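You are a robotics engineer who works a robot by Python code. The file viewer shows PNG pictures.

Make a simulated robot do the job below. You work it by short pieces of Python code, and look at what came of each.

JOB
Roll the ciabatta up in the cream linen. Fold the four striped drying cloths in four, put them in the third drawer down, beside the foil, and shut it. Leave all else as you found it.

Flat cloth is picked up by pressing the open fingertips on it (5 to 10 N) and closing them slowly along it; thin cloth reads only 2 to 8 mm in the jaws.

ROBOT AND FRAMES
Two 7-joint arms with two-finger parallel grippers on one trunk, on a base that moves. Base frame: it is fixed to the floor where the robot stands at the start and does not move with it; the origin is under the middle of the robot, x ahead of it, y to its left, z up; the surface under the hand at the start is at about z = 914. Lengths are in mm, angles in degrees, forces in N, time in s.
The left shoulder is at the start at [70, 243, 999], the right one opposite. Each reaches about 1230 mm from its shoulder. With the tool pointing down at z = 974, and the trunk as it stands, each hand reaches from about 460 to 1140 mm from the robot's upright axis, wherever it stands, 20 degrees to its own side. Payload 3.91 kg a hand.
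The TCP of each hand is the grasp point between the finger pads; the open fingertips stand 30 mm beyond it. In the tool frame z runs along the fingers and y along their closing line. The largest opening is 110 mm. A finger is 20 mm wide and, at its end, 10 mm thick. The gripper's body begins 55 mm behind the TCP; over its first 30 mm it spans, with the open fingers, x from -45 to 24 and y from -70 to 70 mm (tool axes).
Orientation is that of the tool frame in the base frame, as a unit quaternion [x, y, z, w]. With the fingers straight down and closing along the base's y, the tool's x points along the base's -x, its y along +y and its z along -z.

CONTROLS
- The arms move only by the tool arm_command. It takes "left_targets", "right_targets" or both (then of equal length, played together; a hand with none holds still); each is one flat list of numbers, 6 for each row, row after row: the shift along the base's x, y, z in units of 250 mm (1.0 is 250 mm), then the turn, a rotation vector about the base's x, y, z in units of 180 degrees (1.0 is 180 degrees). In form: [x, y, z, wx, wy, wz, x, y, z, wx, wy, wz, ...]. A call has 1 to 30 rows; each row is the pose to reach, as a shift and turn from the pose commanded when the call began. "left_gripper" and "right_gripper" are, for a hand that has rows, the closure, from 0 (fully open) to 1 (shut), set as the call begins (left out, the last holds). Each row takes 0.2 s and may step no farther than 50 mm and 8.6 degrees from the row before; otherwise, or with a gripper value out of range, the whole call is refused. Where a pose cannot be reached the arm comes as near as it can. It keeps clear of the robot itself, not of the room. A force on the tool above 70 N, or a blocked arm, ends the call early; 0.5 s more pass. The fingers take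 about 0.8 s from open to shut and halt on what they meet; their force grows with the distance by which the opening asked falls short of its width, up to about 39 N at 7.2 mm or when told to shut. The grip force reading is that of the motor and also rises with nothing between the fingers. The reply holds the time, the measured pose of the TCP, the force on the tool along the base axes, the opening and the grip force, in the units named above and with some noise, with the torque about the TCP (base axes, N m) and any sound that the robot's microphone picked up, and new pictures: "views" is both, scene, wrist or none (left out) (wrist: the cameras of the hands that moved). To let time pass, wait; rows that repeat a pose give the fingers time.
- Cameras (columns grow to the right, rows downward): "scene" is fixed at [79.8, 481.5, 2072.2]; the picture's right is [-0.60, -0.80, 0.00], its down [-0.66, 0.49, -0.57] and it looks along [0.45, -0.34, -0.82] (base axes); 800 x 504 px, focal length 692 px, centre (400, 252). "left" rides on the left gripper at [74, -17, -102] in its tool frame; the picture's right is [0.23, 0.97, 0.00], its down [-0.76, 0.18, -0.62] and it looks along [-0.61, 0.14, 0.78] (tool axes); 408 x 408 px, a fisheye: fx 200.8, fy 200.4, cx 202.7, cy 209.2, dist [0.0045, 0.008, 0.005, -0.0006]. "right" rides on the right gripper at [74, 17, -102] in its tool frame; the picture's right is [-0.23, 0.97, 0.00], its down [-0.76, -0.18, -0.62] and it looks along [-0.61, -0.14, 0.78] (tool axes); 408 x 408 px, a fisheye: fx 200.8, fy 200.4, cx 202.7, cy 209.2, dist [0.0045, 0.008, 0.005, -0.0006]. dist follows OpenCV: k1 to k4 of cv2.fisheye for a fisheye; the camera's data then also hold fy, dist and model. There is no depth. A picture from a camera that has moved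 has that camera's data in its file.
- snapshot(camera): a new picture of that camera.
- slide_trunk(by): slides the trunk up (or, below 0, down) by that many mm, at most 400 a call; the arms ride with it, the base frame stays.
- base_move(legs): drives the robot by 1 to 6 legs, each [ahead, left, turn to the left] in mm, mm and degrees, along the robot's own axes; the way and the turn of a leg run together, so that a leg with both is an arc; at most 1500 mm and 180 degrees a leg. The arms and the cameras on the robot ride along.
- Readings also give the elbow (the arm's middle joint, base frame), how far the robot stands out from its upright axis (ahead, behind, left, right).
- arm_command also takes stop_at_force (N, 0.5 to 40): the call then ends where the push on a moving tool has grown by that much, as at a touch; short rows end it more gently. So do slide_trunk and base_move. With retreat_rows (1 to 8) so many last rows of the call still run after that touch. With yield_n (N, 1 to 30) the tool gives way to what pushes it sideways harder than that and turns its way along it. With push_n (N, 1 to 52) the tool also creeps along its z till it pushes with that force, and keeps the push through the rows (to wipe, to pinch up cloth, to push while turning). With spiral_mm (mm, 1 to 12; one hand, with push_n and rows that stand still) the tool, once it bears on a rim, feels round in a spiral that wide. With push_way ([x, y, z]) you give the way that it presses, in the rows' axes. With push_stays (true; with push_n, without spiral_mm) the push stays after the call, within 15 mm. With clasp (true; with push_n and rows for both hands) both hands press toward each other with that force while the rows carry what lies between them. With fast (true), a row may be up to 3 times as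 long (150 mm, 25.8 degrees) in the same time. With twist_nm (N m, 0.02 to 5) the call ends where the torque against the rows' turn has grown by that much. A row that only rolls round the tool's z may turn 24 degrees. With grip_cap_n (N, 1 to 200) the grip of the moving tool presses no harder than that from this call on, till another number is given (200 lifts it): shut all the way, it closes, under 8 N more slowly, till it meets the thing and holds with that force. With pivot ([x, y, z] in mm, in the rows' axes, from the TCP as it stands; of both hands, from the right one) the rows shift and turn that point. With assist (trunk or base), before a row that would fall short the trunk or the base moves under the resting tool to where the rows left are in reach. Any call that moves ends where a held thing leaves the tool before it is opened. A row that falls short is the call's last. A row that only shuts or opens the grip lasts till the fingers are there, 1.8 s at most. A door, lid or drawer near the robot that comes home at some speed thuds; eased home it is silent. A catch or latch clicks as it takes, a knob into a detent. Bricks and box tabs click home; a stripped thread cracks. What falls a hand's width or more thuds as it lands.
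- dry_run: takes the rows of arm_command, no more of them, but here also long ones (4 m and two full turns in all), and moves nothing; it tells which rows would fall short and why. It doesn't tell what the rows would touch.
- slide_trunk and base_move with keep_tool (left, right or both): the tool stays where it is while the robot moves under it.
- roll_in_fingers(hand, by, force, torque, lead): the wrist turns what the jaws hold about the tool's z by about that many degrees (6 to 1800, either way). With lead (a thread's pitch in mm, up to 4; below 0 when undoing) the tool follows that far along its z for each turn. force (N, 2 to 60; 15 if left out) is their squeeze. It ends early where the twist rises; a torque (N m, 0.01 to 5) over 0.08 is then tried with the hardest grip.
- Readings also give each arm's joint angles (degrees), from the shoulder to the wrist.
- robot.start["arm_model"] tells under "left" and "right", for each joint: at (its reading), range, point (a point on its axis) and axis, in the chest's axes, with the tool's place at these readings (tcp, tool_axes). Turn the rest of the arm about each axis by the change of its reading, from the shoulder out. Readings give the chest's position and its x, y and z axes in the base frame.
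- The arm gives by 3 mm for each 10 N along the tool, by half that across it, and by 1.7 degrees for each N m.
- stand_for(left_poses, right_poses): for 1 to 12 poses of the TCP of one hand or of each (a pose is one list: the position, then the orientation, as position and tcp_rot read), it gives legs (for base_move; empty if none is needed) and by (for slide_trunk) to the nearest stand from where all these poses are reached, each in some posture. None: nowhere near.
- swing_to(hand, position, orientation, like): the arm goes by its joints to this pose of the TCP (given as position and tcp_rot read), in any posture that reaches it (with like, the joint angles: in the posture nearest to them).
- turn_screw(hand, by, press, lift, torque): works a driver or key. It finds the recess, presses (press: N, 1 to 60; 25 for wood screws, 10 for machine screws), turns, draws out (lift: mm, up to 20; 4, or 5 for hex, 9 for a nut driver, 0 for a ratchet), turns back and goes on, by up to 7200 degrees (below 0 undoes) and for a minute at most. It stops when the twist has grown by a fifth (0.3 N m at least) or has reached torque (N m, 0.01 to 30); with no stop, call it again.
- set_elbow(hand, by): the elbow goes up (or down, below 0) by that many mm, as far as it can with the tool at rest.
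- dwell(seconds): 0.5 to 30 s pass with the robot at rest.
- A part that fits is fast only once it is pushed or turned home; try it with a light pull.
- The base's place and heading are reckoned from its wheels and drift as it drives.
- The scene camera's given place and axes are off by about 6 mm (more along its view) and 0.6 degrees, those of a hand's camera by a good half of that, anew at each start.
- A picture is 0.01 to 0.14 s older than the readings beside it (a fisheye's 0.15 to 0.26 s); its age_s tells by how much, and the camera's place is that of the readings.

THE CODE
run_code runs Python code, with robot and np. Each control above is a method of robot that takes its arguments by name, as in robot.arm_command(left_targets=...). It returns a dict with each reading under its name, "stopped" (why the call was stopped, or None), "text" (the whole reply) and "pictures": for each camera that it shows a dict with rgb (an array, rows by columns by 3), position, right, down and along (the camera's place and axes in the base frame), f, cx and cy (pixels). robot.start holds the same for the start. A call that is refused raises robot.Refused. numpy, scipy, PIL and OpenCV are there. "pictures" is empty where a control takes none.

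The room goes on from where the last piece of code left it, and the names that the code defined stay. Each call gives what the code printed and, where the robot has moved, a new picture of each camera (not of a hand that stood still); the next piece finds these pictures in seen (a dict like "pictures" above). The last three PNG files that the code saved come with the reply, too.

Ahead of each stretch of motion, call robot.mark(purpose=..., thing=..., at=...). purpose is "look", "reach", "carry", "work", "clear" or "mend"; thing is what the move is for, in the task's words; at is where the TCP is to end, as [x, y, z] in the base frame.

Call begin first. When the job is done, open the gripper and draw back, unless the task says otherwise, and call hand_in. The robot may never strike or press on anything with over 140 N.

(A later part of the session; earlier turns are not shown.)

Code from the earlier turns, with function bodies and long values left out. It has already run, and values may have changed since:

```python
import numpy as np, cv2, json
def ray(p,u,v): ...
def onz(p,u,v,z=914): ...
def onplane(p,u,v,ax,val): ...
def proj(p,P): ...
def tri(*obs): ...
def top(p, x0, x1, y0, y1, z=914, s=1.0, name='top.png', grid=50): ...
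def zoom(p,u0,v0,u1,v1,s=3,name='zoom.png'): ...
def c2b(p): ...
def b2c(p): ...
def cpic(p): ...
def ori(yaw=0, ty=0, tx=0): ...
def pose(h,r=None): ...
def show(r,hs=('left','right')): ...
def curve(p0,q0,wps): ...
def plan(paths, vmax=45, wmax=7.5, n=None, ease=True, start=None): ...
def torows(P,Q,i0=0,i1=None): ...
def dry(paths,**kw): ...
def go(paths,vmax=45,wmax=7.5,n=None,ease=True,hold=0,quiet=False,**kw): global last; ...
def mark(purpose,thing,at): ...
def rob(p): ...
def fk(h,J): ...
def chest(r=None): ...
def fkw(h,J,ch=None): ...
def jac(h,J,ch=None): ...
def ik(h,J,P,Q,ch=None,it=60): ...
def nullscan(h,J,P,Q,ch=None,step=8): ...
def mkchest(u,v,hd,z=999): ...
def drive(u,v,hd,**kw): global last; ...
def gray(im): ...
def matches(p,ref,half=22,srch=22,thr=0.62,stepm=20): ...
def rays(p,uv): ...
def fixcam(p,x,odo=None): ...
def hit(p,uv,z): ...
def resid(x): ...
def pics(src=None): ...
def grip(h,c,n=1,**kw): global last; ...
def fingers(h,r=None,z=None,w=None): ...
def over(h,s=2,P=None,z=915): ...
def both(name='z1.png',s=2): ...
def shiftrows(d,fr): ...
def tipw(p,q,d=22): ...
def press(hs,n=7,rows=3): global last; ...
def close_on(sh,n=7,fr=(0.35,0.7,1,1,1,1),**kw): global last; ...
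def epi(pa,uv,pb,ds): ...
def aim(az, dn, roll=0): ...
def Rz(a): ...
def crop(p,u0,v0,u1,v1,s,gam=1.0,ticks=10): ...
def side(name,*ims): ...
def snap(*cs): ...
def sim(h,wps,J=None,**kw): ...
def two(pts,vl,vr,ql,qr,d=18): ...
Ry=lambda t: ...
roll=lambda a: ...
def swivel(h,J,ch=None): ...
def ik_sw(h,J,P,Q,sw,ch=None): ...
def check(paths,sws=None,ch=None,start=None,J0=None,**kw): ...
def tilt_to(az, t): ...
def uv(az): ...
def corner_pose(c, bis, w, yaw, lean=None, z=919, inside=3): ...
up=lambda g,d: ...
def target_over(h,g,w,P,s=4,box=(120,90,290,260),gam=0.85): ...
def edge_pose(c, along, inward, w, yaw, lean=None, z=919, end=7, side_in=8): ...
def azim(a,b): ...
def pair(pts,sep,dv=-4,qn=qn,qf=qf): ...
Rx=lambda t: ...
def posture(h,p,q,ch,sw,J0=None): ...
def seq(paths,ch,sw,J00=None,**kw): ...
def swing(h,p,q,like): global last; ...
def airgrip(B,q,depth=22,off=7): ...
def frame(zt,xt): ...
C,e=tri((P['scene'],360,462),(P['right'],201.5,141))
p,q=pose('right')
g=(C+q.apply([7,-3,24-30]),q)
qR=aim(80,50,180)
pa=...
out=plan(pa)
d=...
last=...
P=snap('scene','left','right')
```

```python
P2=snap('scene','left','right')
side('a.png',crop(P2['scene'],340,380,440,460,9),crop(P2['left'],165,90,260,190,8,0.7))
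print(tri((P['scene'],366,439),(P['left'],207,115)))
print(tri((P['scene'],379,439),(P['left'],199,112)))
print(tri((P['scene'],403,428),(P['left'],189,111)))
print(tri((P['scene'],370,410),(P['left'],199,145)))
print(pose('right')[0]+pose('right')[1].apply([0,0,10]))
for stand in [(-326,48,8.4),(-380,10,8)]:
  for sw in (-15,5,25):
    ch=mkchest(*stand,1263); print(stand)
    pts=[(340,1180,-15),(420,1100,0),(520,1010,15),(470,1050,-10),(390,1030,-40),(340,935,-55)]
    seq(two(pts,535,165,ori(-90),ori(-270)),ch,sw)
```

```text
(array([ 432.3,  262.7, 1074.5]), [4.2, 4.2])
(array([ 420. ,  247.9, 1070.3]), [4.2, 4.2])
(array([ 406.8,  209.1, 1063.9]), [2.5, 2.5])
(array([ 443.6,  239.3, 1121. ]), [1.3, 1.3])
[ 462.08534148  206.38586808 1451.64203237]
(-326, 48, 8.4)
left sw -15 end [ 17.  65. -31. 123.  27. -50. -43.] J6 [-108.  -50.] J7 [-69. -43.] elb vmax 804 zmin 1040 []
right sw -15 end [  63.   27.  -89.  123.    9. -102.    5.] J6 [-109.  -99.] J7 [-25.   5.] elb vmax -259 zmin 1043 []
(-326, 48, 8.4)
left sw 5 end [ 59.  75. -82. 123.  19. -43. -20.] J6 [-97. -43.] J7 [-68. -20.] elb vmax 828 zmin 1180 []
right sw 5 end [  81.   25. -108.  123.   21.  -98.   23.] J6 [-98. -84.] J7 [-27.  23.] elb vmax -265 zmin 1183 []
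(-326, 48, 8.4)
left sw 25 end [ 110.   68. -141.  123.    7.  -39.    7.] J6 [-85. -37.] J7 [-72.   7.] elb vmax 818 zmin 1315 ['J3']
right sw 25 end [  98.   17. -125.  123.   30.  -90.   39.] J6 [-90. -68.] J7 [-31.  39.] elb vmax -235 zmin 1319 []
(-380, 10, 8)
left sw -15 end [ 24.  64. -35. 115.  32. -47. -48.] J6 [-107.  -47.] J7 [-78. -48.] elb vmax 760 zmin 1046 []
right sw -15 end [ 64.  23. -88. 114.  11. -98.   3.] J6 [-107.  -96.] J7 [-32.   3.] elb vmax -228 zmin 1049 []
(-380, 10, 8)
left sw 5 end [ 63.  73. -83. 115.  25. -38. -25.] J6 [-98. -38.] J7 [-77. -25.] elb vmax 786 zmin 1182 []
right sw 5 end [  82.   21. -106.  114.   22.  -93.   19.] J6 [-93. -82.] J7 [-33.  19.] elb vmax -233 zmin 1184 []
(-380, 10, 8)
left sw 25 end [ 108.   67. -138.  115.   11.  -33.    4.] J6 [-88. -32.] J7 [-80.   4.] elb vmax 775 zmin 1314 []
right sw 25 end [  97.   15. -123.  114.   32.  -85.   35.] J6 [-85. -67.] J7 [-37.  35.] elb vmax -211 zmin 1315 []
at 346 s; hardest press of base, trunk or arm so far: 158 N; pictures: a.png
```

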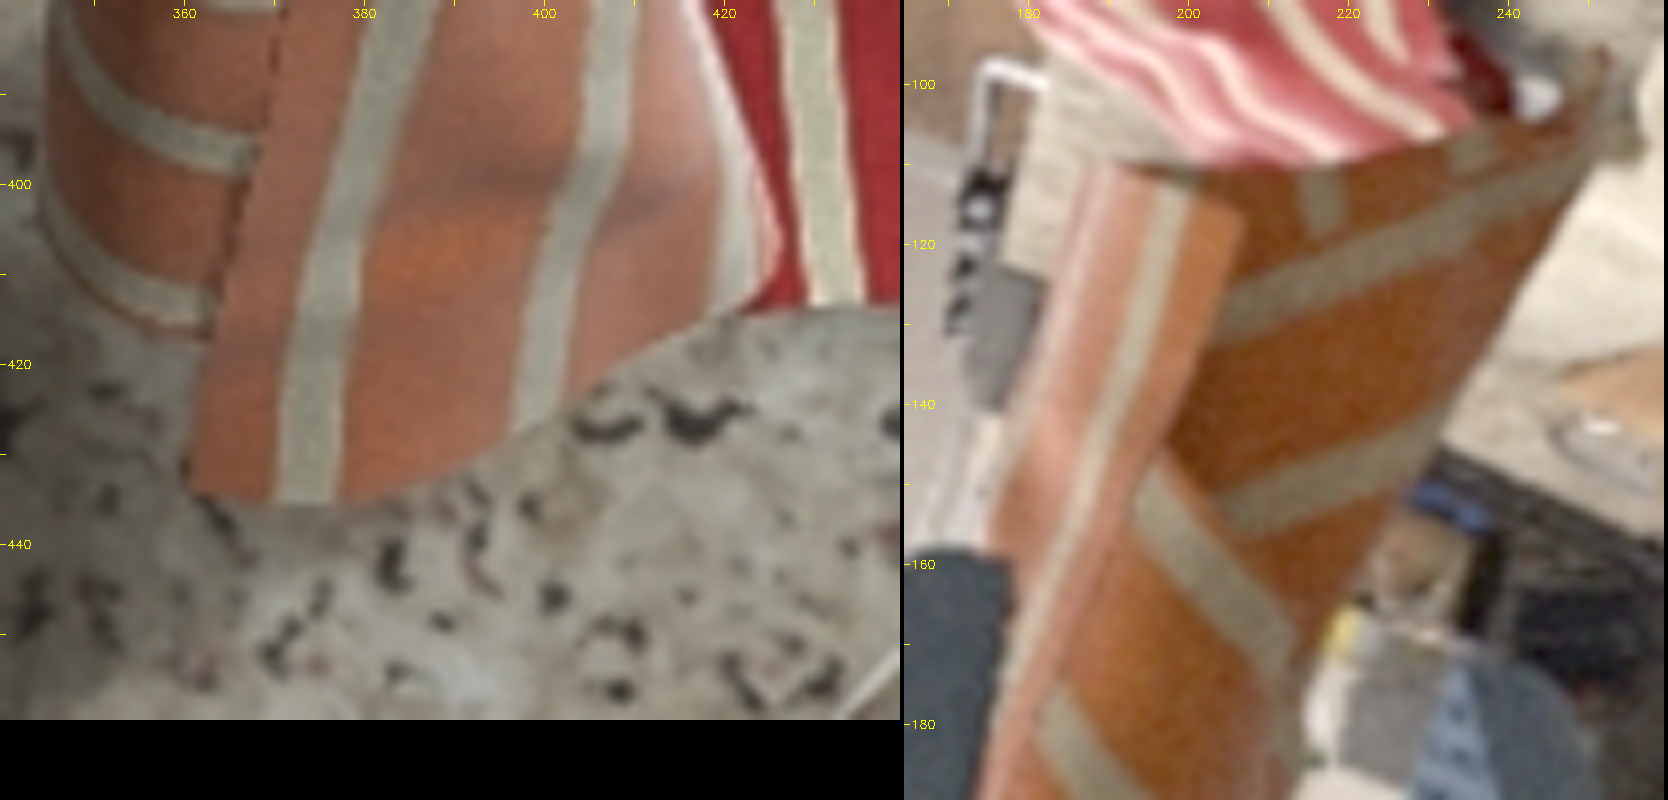

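```python
Bc=np.array([435,262,1075.]); q=aim(-105,20,180); g=airgrip(Bc,q)
pa={'left':[up(g,95)]}
print(g[0]); ok=check(pa); check(pa,sws=(-35,-10)); check({'left':[up(g,95),g]})
if ok:
    mark('reach','orange striped cloth corner',g[0])
    go(pa,vmax=25)
PS=[snap('scene','left') for i in range(3)]
side('a.png',*[crop(p['scene'],330,380,420,470,6) for p in PS])
side('b.png',*[crop(p['left'],140,80,280,240,4,0.7) for p in PS])
```

```text
[ 436.32603349  266.94882434 1084.31400949]
left sw -27 end [ 62.  41. -53.  82. 135. -87. -75.] J6 [-87. -82.] J7 [-75. -53.] elb vmax 750 zmin 1082 []
left sw -35 end [ 57.  37. -43.  82. 129. -91. -71.] J6 [-91. -82.] J7 [-71. -53.] elb vmax 750 zmin 1043 []
left sw -10 end [ 75.  46. -75.  82. 148. -80. -84.] J6 [-82. -80.] J7 [-84. -53.] elb vmax 751 zmin 1117 []
left sw -27 end [ 59.  39. -55.  89. 132. -79. -72.] J6 [-87. -79.] J7 [-75. -53.] elb vmax 750 zmin 1055 []
left [ 459.5  353.5 1116.9] z [-0.24 -0.91 -0.34] y [ 0.97 -0.26  0.  ] F [ 1.7 -1.5  2.7] w 37.7 g 0.0 elb [  35.  674. 1059.] J [ 58.  40. -46.  84. 131. -89. -72.]
t 347.3 stopped None base [-326.   48.] 8.4 chest z 1264.9
   left joints allow a turn about the tool's z of: [110.0, -260.0] | hardest press of base, trunk or arm so far: 158 N | stops so far: 1
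at 348 s; hardest press of base, trunk or arm so far: 158 N; pictures: scene, left, a.png, b.png
```

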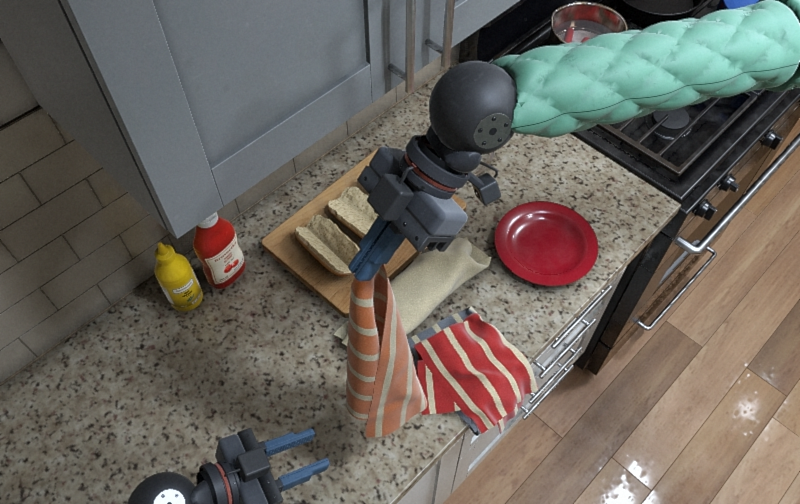

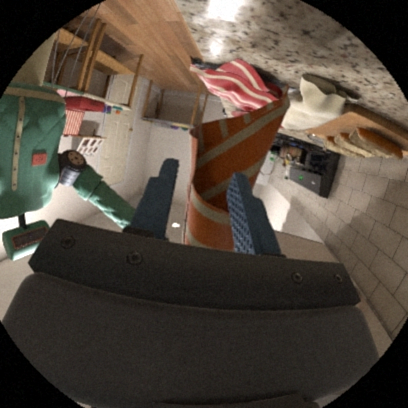

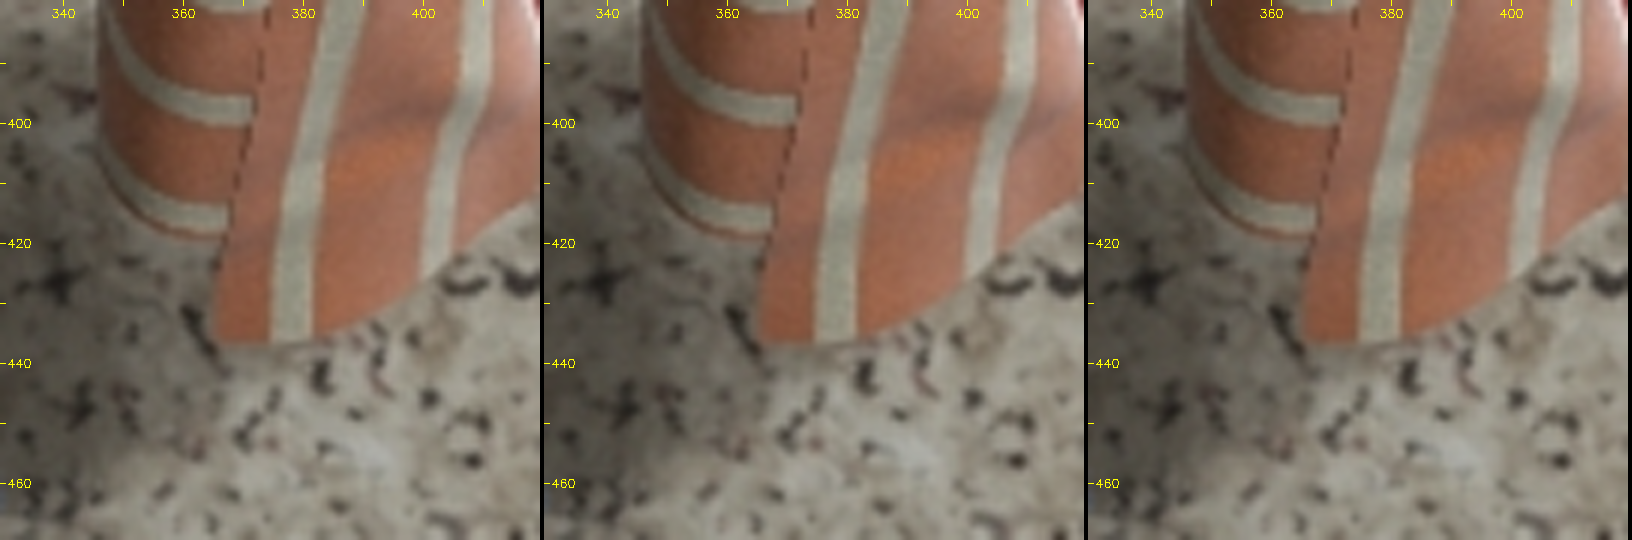

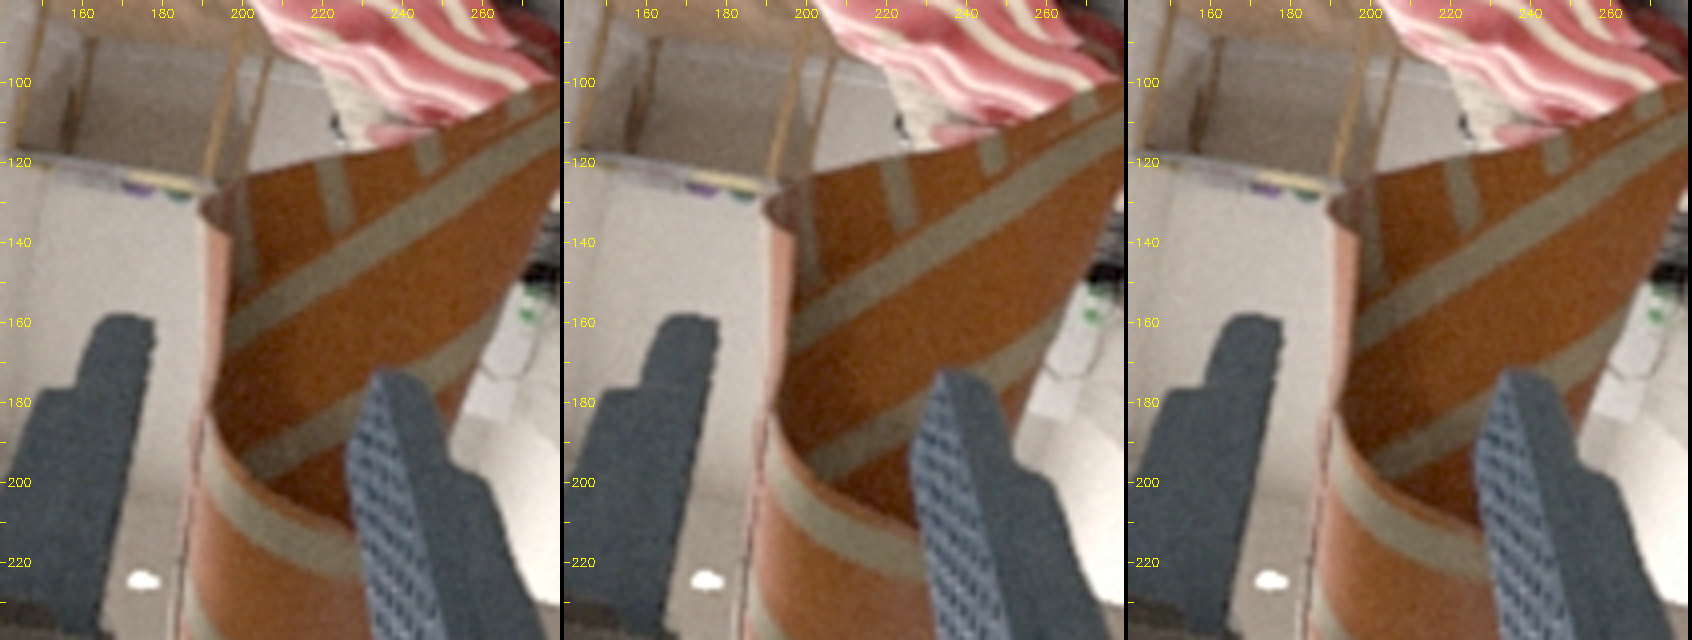

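```python
P=PS[-1]
Bc,e=tri((P['scene'],365,436.5),(P['left'],197,138.5)); print(Bc,e)
p,q=pose('left'); print('tool',q.inv().apply(Bc-p).round(1))
X,e=tri((P['scene'],378,436.5),(P['left'],191,134)); print(X,e,q.inv().apply(X-Bc).round())
g=(Bc+q.apply([-7,-2,23-30]),q)
if abs(q.inv().apply(Bc-p)[1])<15 and max(e)<6 and check({'left':[up(g,45),g]}):
    go({'left':[up(g,45),g]},vmax=25,quiet=True)
    grip('left',1,grip_cap_n=30)
P=snap('scene','left')
side('a.png',crop(P['scene'],300,370,440,490,6),crop(P['left'],140,100,280,240,6,0.7))
```

```text
[ 430.9  262.1 1078. ] [0.1, 0.1]
tool [  4.1  -4.1 103.2]
[ 419.2  247.2 1073.8] [0.7, 0.7] [-2. -7. 18.]
left sw -32 end [ 55.  37. -49.  90. 128. -82. -69.] J6 [-90. -82.] J7 [-72. -69.] elb vmax 671 zmin 1028 []
left [ 430.1  266.1 1087.1] z [-0.25 -0.91 -0.34] y [ 0.96 -0.27  0.  ] F [ 1.9 -1.4  2.7] w 1.9 g 39.1 elb [  36.  656. 1030.] J [ 55.  37. -48.  91. 128. -82. -69.]
t 350.8 stopped None base [-326.   48.] 8.4 chest z 1264.9
   left joints allow a turn about the tool's z of: [110.0, -260.0] | hardest press of base, trunk or arm so far: 158 N | stops so far: 1
at 351 s; hardest press of base, trunk or arm so far: 158 N; pictures: scene, left, a.png
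```

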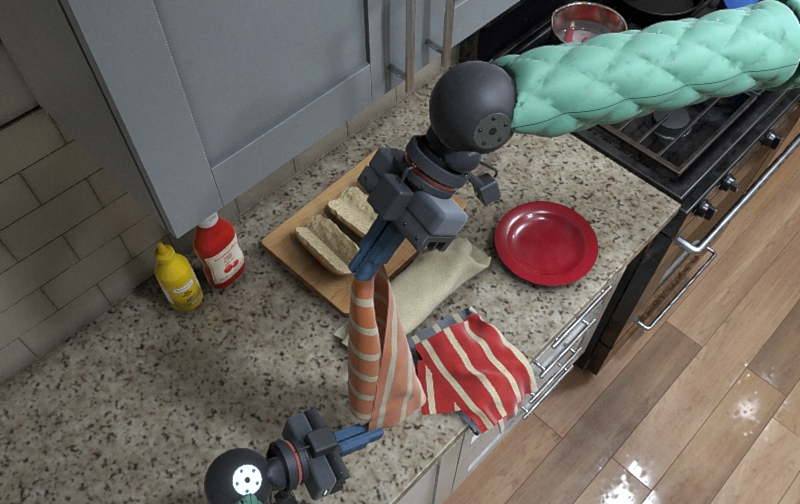

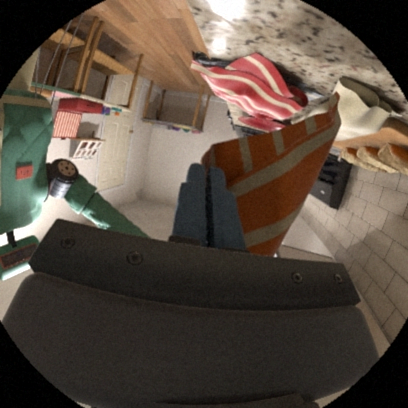

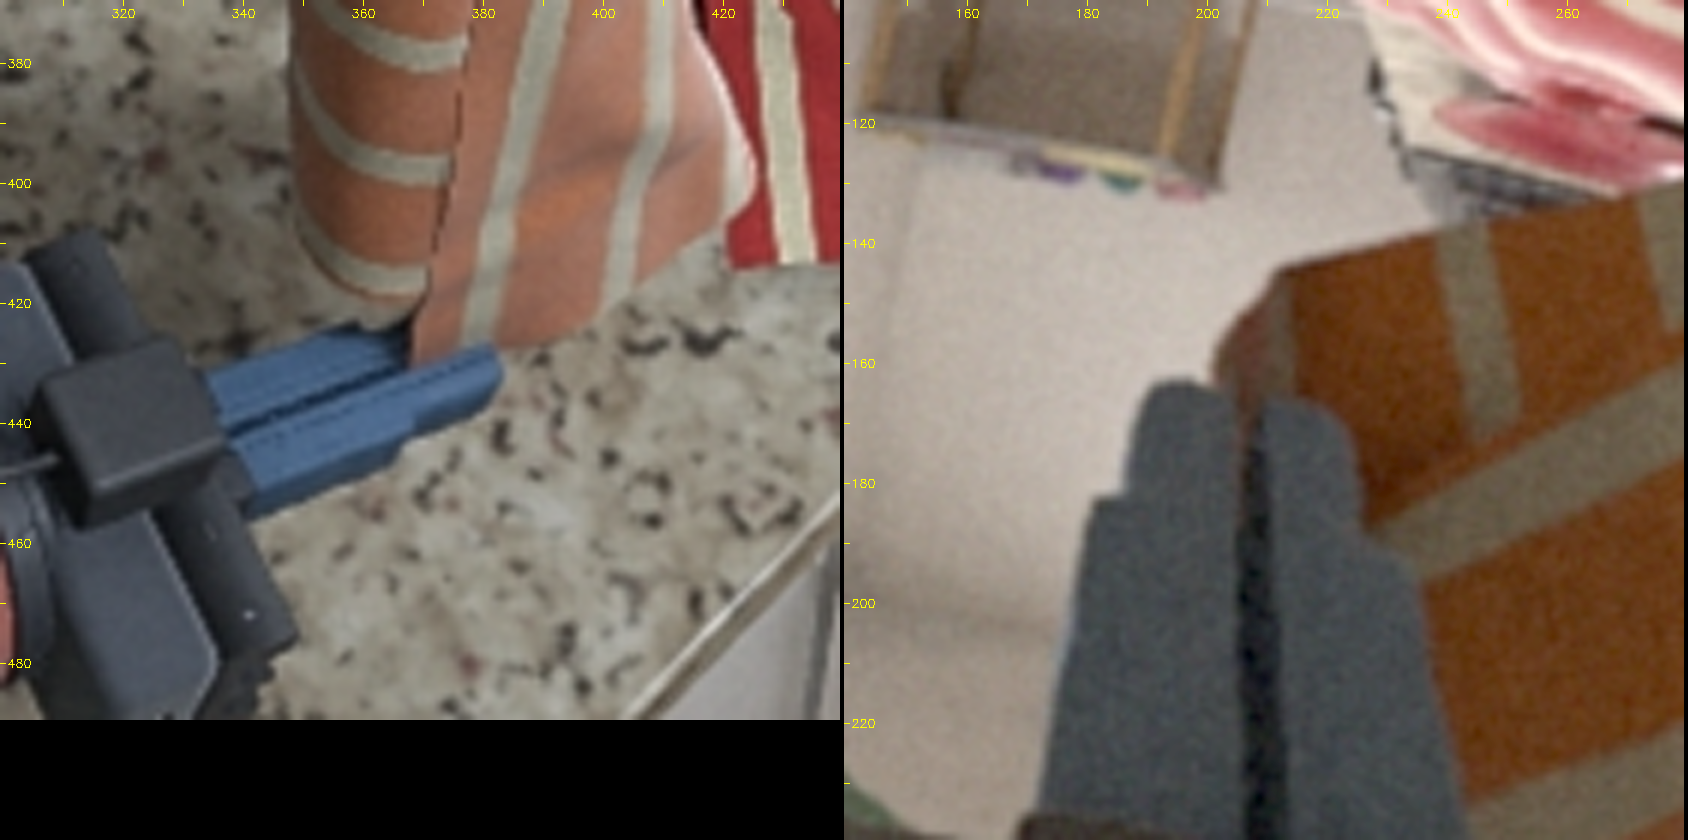

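```python
ch=chest(); print(swivel('right',last['right_joint angles']),swivel('left',last['left_joint angles']))
for lean in (20,35):
  for yaw in (-90,-70):
    for sw in (0,12,24):
        J=np.array(last['right_joint angles'],float); o=[]
        p,q=tipw([400,165,1250],Rx(lean)*ori(0)); J=posture('right',p,q,ch,sw,J)
        for u,z,t in [(340,1180,-10),(520,1010,15),(470,1050,-10),(390,1030,-30),(340,935,-45)]:
            J=posture('right',*tipw([u,165,z],Ry(t)*Rx(lean)*ori(yaw)),ch,sw,J); o.append(J[4:].round().astype(int).tolist())
        print(lean,yaw,sw,o)
```

```text
22.85292329017046 -31.86396011504566
20 -90 0 [[90, -75, 179], [110, -77, 150], [84, -67, 165], [53, -68, 183], [22, -73, 194]]
20 -90 12 [[95, -64, 178], [120, -69, 147], [91, -58, 166], [56, -60, 190], [23, -69, 205]]
20 -90 24 [[102, -54, 176], [131, -63, 142], [99, -48, 165], [57, -51, 197], [23, -64, 216]]
20 -70 0 [[90, -74, 159], [110, -77, 130], [84, -67, 145], [53, -68, 163], [22, -73, 174]]
20 -70 12 [[95, -64, 158], [120, -69, 127], [91, -58, 146], [56, -60, 170], [23, -69, 185]]
20 -70 24 [[102, -54, 156], [131, -63, 122], [99, -48, 145], [57, -51, 177], [23, -64, 196]]
35 -90 0 [[90, -58, 175], [118, -63, 146], [89, -52, 159], [53, -51, 179], [17, -53, 193]]
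35 -90 12 [[96, -47, 174], [129, -56, 140], [97, -42, 159], [52, -42, 189], [13, -51, 206]]
35 -90 24 [[103, -37, 172], [142, -51, 133], [106, -32, 155], [48, -34, 200], [9, -49, 220]]
35 -70 0 [[90, -58, 155], [117, -64, 126], [89, -51, 139], [53, -50, 159], [17, -54, 172]]
35 -70 12 [[96, -47, 154], [129, -56, 120], [97, -42, 139], [52, -42, 169], [13, -51, 186]]
35 -70 24 [[103, -37, 152], [142, -51, 113], [106, -32, 135], [48, -34, 180], [9, -49, 200]]
at 351 s; hardest press of base, trunk or arm so far: 158 N; pictures: none, as the robot has not moved
```

```python
def at(pt,q,loc): return (np.array(pt,float)-q.apply(loc),q)
LOC={'left':[7,0,7],'right':[-7,0,6]}
def held(h,r=None):
    p,q=pose(h,r); return p+q.apply(LOC[h])
def gaps(pa,**kw):
    out=plan(pa,**kw); return np.round([np.linalg.norm(a+qa.apply(LOC['left'])-b-qb.apply(LOC['right'])) for a,qa,b,qb in zip(*out['left'],*out['right'])])
pa={'right':[at([430,175,1350],Rx(28)*ori(20),LOC['right']),at([370,160,1250],Rx(18)*ori(-48),LOC['right'])],
    'left':[at([400,440,1140],ori(-97,0,-38),LOC['left']),at([370,538,1250],ori(-90,0,-3),LOC['left'])]}
print(gaps(pa)); ok=check(pa); check(pa,sws=(0,))
if ok:
    mark('work','orange striped cloth',pa['right'][-1][0])
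    go(pa,vmax=35,wmax=7)
P=snap('scene','left','right')
```

```text
[386. 380. 369. 359. 351. 346. 343. 341. 340. 339. 340. 343. 347. 351. 357. 363. 370. 375. 378.]
right sw 23 end [ 122.   31. -110.  107.  120.  -63.  124.] J6 [-63. -54.] J7 [-21. 124.] elb vmax -354 zmin 1509 []
left sw -32 end [  72.   50.  -43.  100.   85. -122.  -54.] J6 [-122.  -82.] J7 [-69. -54.] elb vmax 747 zmin 1027 ['J6']
right sw 0 end [101.  34. -85. 107. 105. -80. 131.] J6 [-80. -54.] J7 [-21. 131.] elb vmax -354 zmin 1362 []
left sw 0 end [109.  59. -96. 100. 104. -97. -56.] J6 [-97. -69.] J7 [-80. -56.] elb vmax 787 zmin 1027 []
at 351 s; hardest press of base, trunk or arm so far: 158 N; pictures: none, as the robot has not moved
```

```python
pa={'right':[at([430,175,1340],Rx(28)*ori(20),LOC['right']),at([380,160,1235],Ry(-10)*Rx(18)*ori(-45),LOC['right'])],
    'left':[at([400,440,1135],Ry(-12)*ori(-97,0,-38),LOC['left']),at([380,538,1235],Ry(-22)*ori(-90,0,-3),LOC['left'])]}
print(gaps(pa)); ok=check(pa); check(pa,sws=(0,))
if ok:
    mark('work','orange striped cloth',pa['right'][-1][0])
    go(pa,vmax=35,wmax=7)
P=snap('scene','left','right')
print(swivel('right',last['right_joint angles']),swivel('left',last['left_joint angles']))
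```

```text
[386. 380. 369. 358. 350. 344. 340. 338. 337. 337. 338. 342. 346. 352. 359. 367. 375. 378.]
right sw 23 end [ 121.   32. -111.  111.  107.  -59.  126.] J6 [-59. -54.] J7 [-21. 126.] elb vmax -354 zmin 1504 []
left sw -32 end [  64.   54.  -37.  109.   73. -104.  -57.] J6 [-104.  -82.] J7 [-69. -57.] elb vmax 768 zmin 1027 []
right sw 0 end [100.  34. -85. 111.  94. -78. 130.] J6 [-78. -54.] J7 [-21. 130.] elb vmax -354 zmin 1353 []
left sw 0 end [109.  65. -97. 109.  91. -78. -54.] J6 [-82. -63.] J7 [-83. -54.] elb vmax 807 zmin 1027 []
right [ 374.4  162.1 1241.3] z [ 0.17  0.31 -0.94] y [0.66 0.67 0.34] F [ 0.2 -0.   0. ] w 1.9 g 39.1 elb [ 162. -336. 1609.] J [ 136.   26. -128.  112.  120.  -46.  119.]
left [ 377.6  532.3 1241.2] z [ 0.38 -0.05 -0.92] y [0.93 0.   0.38] F [0.3 0.2 0.5] w 1.9 g 38.6 elb [ -82.  793. 1215.] J [ 76.  61. -54. 110.  80. -95. -55.]
t 355.0 stopped None base [-326.   48.] 8.4 chest z 1264.2
   left joints allow a turn about the tool's z of: [110.0, -230.0] | right joints allow a turn about the tool's z of: [70.0, -300.0] | hardest press of base, trunk or arm so far: 158 N | stops so far: 1
40.28275952650913 -20.667431813456826
at 356 s; hardest press of base, trunk or arm so far: 158 N; pictures: scene, right, left
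```

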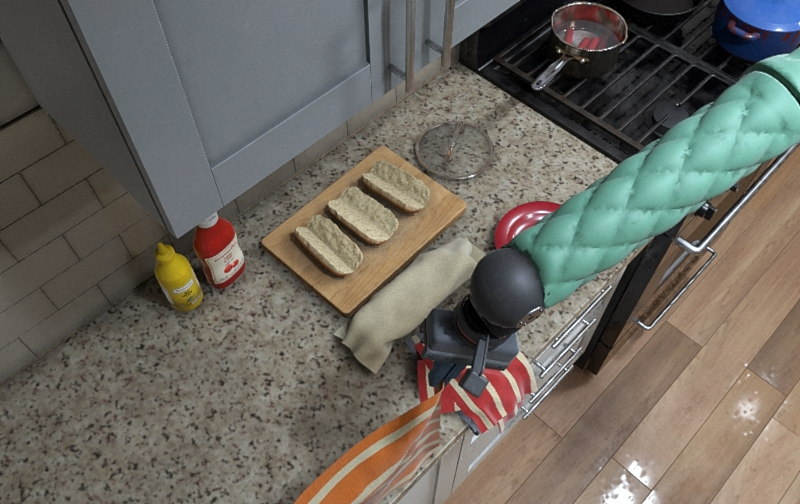

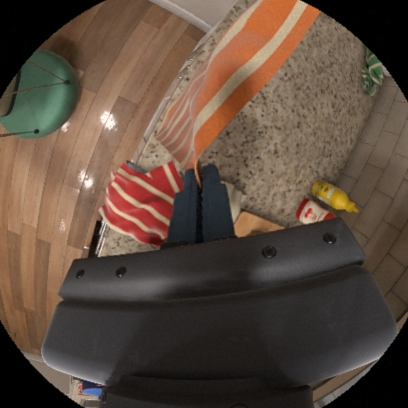

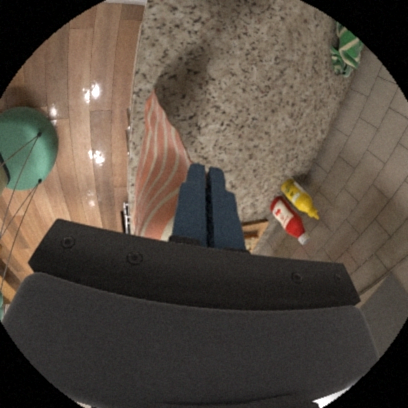

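```python
a,b=held('right'),held('left'); print(a.round(),b.round())
im=crop(P['scene'],270,370,480,504,6)
for f in np.linspace(0,1,21):
    px=(proj(P['scene'],a+(b-a)*f)-[270,370]+0.5)*6
    cv2.circle(im,tuple(int(x) for x in px),3,(0,255,255),-1)
side('a.png',im)
def foldpath(pts,vr,vl):
    return {'right':[at([u,vr,z],Ry(min(t,10) if t>-25 else -25+(t+25)*0.45)*Rx(18)*ori(y),LOC['right']) for u,z,t,y in pts],
            'left':[at([u,vl,z],Ry(t)*ori(-90,0,-3),LOC['left']) for u,z,t,y in pts]}
lay=[(335,1215,-20,-45),(340,1150,-18,-45),(420,1105,-5,-52),(500,1055,5,-60),(572,1010,10,-65)]
back=[(530,1040,0,-60),(470,1052,-15,-52),(405,1035,-32,-42),(358,990,-45,-34),(334,940,-52,-30)]
pa=foldpath(lay+back,158,546)
check(pa); check(pa,sws=(0,12))
```

```text
[ 381.  159. 1235.] [ 380.  539. 1234.]
right sw 40 end [ 111.   19. -137.  124.   32.  -52.  168.] J6 [-55. -35.] J7 [106. 168.] elb vmax -232 zmin 1418 ['J7']
left sw -21 end [ 14.  61. -24. 122.  35. -53. -53.] J6 [-106.  -53.] J7 [-74. -53.] elb vmax 807 zmin 1006 []
right sw 0 end [ 78.  35. -99. 124.  32. -72. 133.] J6 [-76. -46.] J7 [118. 139.] elb vmax -302 zmin 1163 []
right sw 12 end [  90.   32. -112.  124.   33.  -66.  143.] J6 [-69. -46.] J7 [118. 143.] elb vmax -295 zmin 1252 []
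left sw 0 end [ 46.  74. -65. 122.  30. -43. -32.] J6 [-95. -43.] J7 [-72. -32.] elb vmax 829 zmin 1149 []
left sw 12 end [  84.   75. -108.  122.   23.  -38.  -17.] J6 [-95. -38.] J7 [-73. -17.] elb vmax 834 zmin 1211 []
at 356 s; hardest press of base, trunk or arm so far: 158 N; pictures: a.png
```

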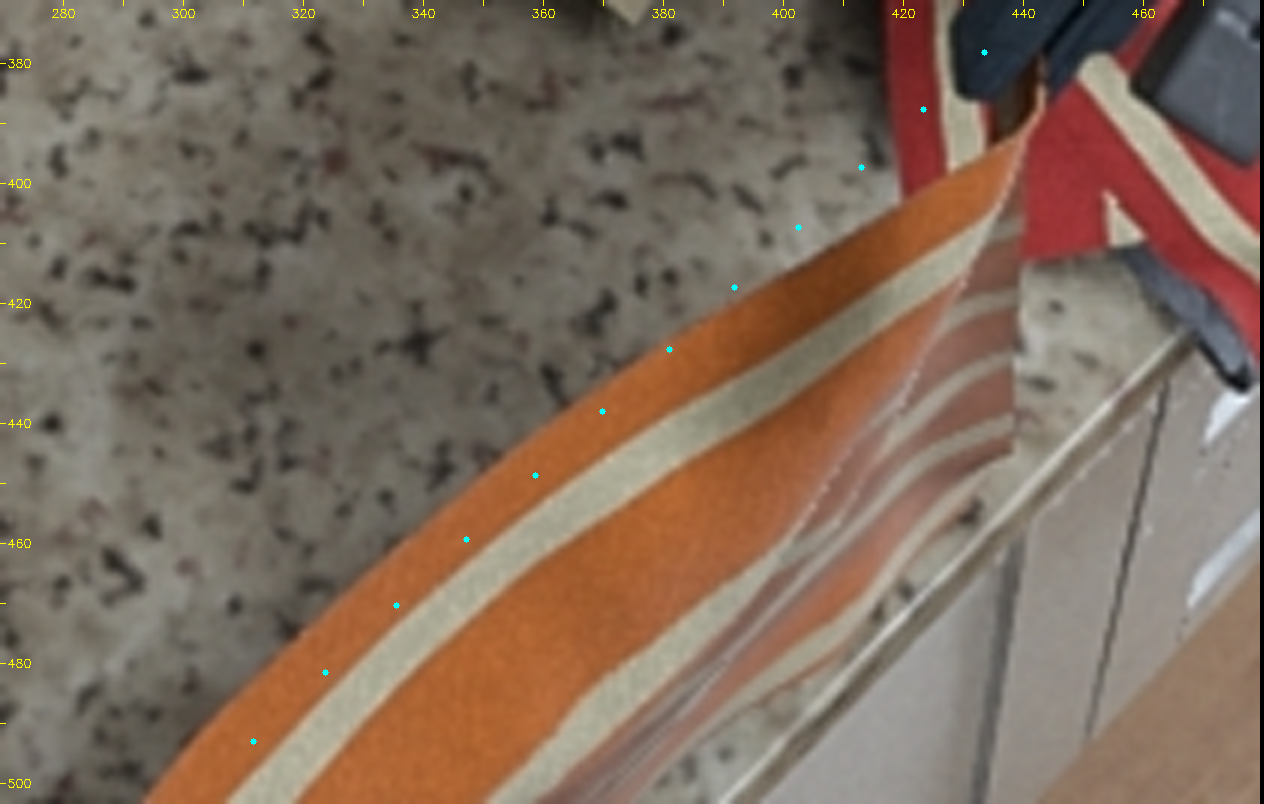

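```python
mark('work','orange striped cloth',[335,155,1220])
last=robot.set_elbow(hand='right',by=-230); show(last,['right'])
pa=foldpath([(338,1215,-20,-45)],156,548)
if check(pa): go(pa,vmax=15)
last=robot.dwell(seconds=1)
print(last['left_mean force'],last['right_mean force'])
P=snap('scene','left','right')
side('a.png',crop(P['scene'],320,370,520,504,4),crop(P['right'],110,0,330,220,4,0.8))
```

```text
right [ 373.5  162.5 1241.5] z [ 0.17  0.3  -0.94] y [0.66 0.67 0.33] F [ 0.1 -0.4  0.1] w 1.9 g 39.2 elb [ 260. -394. 1374.] J [103.  35. -88. 112.  95. -76. 130.]
t 358.0 stopped None base [-326.   48.] 8.4 chest z 1264.3
   hardest press of base, trunk or arm so far: 158 N | stops so far: 1
right sw 3 end [101.  36. -88. 121.  82. -76. 137.] J6 [-76. -76.] J7 [129. 137.] elb vmax -387 zmin 1358 []
left sw -21 end [ 70.  64. -50. 114.  81. -96. -55.] J6 [-96. -95.] J7 [-55. -55.] elb vmax 807 zmin 1197 []
right [ 331.2  159.  1220.3] z [ 0.32  0.31 -0.89] y [0.59 0.67 0.45] F [ 0.2 -0.2  0. ] w 1.9 g 39.1 elb [ 254. -405. 1376.] J [104.  36. -90. 122.  83. -74. 138.]
left [ 335.7  540.6 1222.8] z [ 0.34 -0.05 -0.94] y [ 0.94 -0.    0.34] F [0.4 0.4 0.4] w 1.9 g 39.3 elb [-121.  809. 1218.] J [ 74.  66. -54. 115.  82. -94. -54.]
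t 360.5 stopped None base [-326.   48.] 8.4 chest z 1264.1
   left joints allow a turn about the tool's z of: [110.0, -230.0] | right joints allow a turn about the tool's z of: [30.0, -310.0] | hardest press of base, trunk or arm so far: 158 N | stops so far: 1
[0.31, 0.28, 0.43] [0.25, -0.15, -0.07]
at 363 s; hardest press of base, trunk or arm so far: 158 N; pictures: scene, right, left, a.png
```

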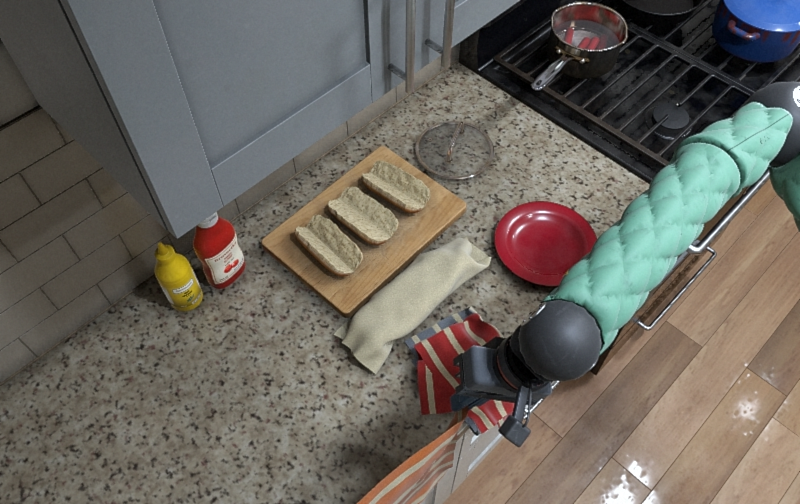

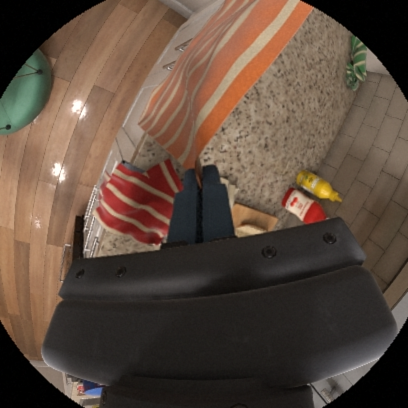

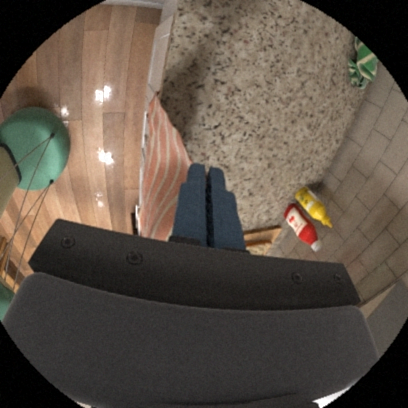

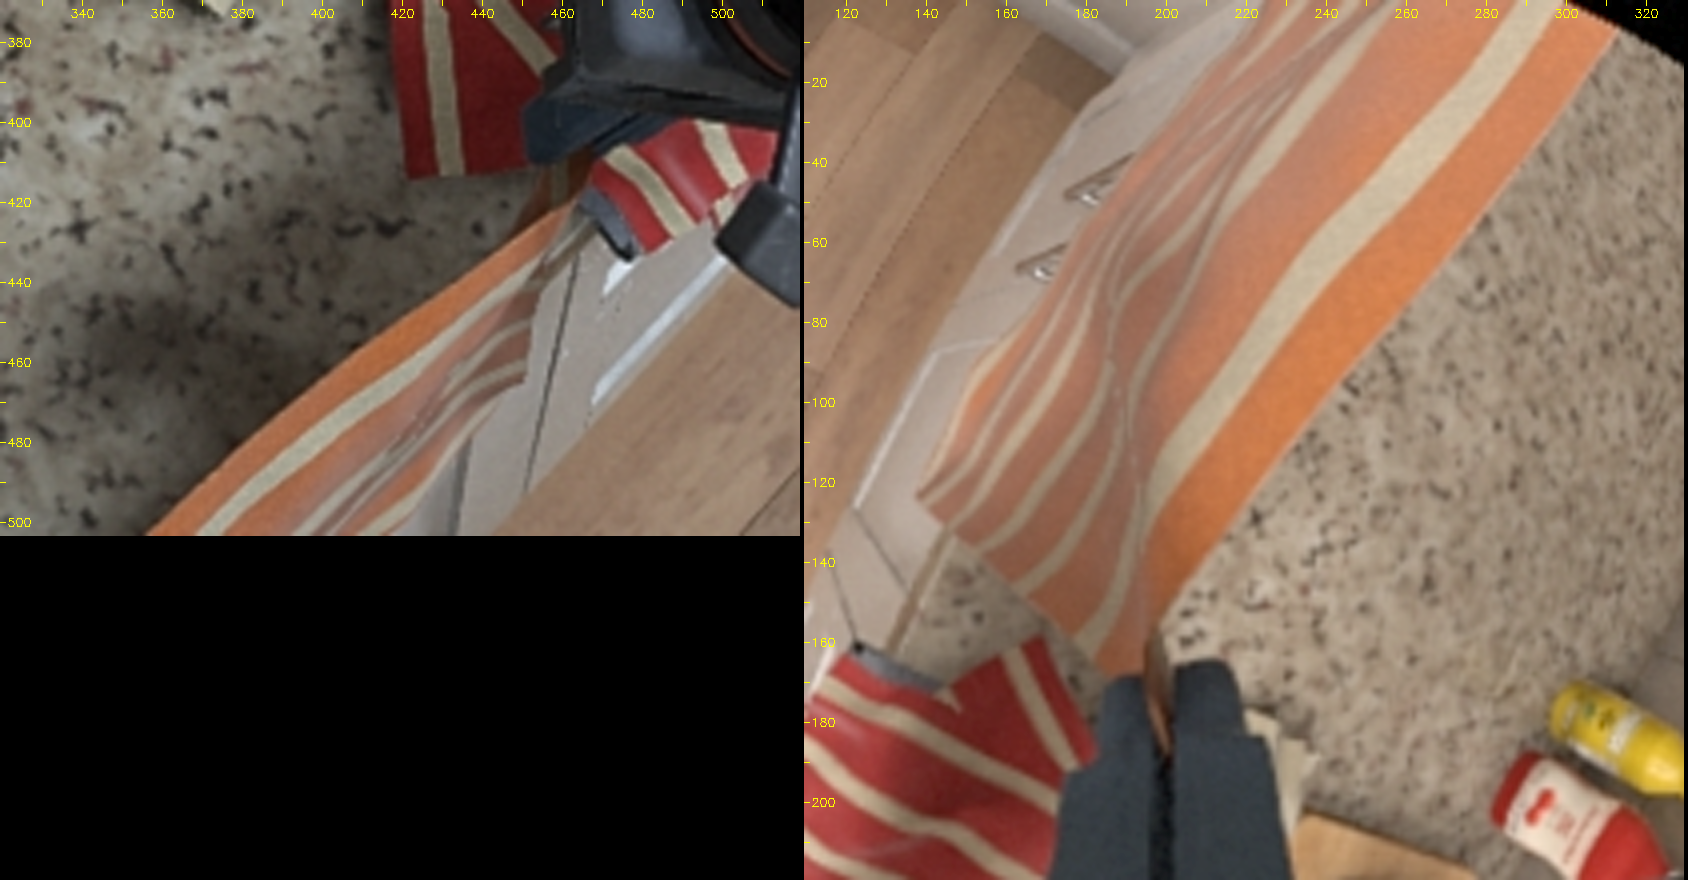

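```python
D,e=tri((P['scene'],451,465),(P['right'],138,124)); print(D,e,np.linalg.norm(D-held('right')))
o,d=ray(P['left'],156,93)
for z in (960,940,920,900): print((o+d*(z-o[2])/d[2]).round())
print(held('left'),held('right'))
# sag of the top edge
for px in [(420,451),(390,474),(360,500)]:
    o,d=ray(P['scene'],*px); print(px,[((o+d*(z-o[2])/d[2]).round().tolist(),proj(P['right'],o+d*(z-o[2])/d[2]).round().tolist()) for z in (1215,1200,1185,1170)])
```

```text
[331.  170.2 956.8] [2.2, 2.2] 258.8670739607929
[344. 551. 960.]
[347. 547. 940.]
[350. 544. 920.]
[353. 540. 900.]
[ 338.19968748  547.22483248 1215.78968311] [ 338.40189026  155.96905269 1215.16960762]
(420, 451) [([330.0, 254.0, 1215.0], [271.0, 73.0]), ([333.0, 251.0, 1200.0], [257.0, 80.0]), ([336.0, 247.0, 1185.0], [244.0, 86.0]), ([339.0, 243.0, 1170.0], [234.0, 91.0])]
(390, 474) [([336.0, 301.0, 1215.0], [303.0, 35.0]), ([339.0, 298.0, 1200.0], [288.0, 42.0]), ([342.0, 295.0, 1185.0], [276.0, 49.0]), ([345.0, 292.0, 1170.0], [264.0, 55.0])]
(360, 500) [([339.0, 349.0, 1215.0], [325.0, 6.0]), ([342.0, 347.0, 1200.0], [311.0, 12.0]), ([345.0, 344.0, 1185.0], [299.0, 18.0]), ([349.0, 342.0, 1170.0], [288.0, 24.0])]
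at 363 s; hardest press of base, trunk or arm so far: 158 N; pictures: none, as the robot has not moved
```

```python
lay=[(342,1125,-18,-45),(420,1092,-5,-52),(490,1052,5,-60),(555,1000,10,-65)]
pa=foldpath(lay,156,548)
if check(pa):
    mark('work','orange striped cloth',pa['right'][-1][0])
    go(pa,vmax=22)
P=snap('scene','left','right')
side('a.png',crop(P['scene'],300,340,520,504,4),crop(P['right'],0,0,330,220,3,0.8))
side('b.png',crop(P['left'],30,40,260,260,5,0.8))
```

```text
right sw 5 end [ 88.  26. -96.  77. 109. -73. 122.] J6 [-74. -68.] J7 [122. 139.] elb vmax -306 zmin 1249 []
left sw -18 end [  74.   36.  -67.   64.   78. -105.  -73.] J6 [-105.  -92.] J7 [-73. -54.] elb vmax 810 zmin 1152 []
right [ 552.7  159.6 1008.5] z [-0.16  0.31 -0.94] y [ 0.92  0.4  -0.02] F [-0.2 -0.1  0.7] w 1.9 g 39.6 elb [ 296. -320. 1235.] J [ 87.  27. -92.  80. 105. -74. 124.]
left [ 555.2  541.1 1007.2] z [-0.17 -0.05 -0.98] y [ 0.99  0.   -0.17] F [0.3 0.4 0.7] w 1.9 g 38.4 elb [  90.  663. 1156.] J [  74.   38.  -67.   68.   79. -105.  -71.]
t 367.4 stopped None base [-326.   48.] 8.4 chest z 1263.9
   left joints allow a turn about the tool's z of: [100.0, -250.0] | right joints allow a turn about the tool's z of: [50.0, -290.0] | hardest press of base, trunk or arm so far: 158 N | stops so far: 1
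at 369 s; hardest press of base, trunk or arm so far: 158 N; pictures: scene, right, left, a.png, b.png
```

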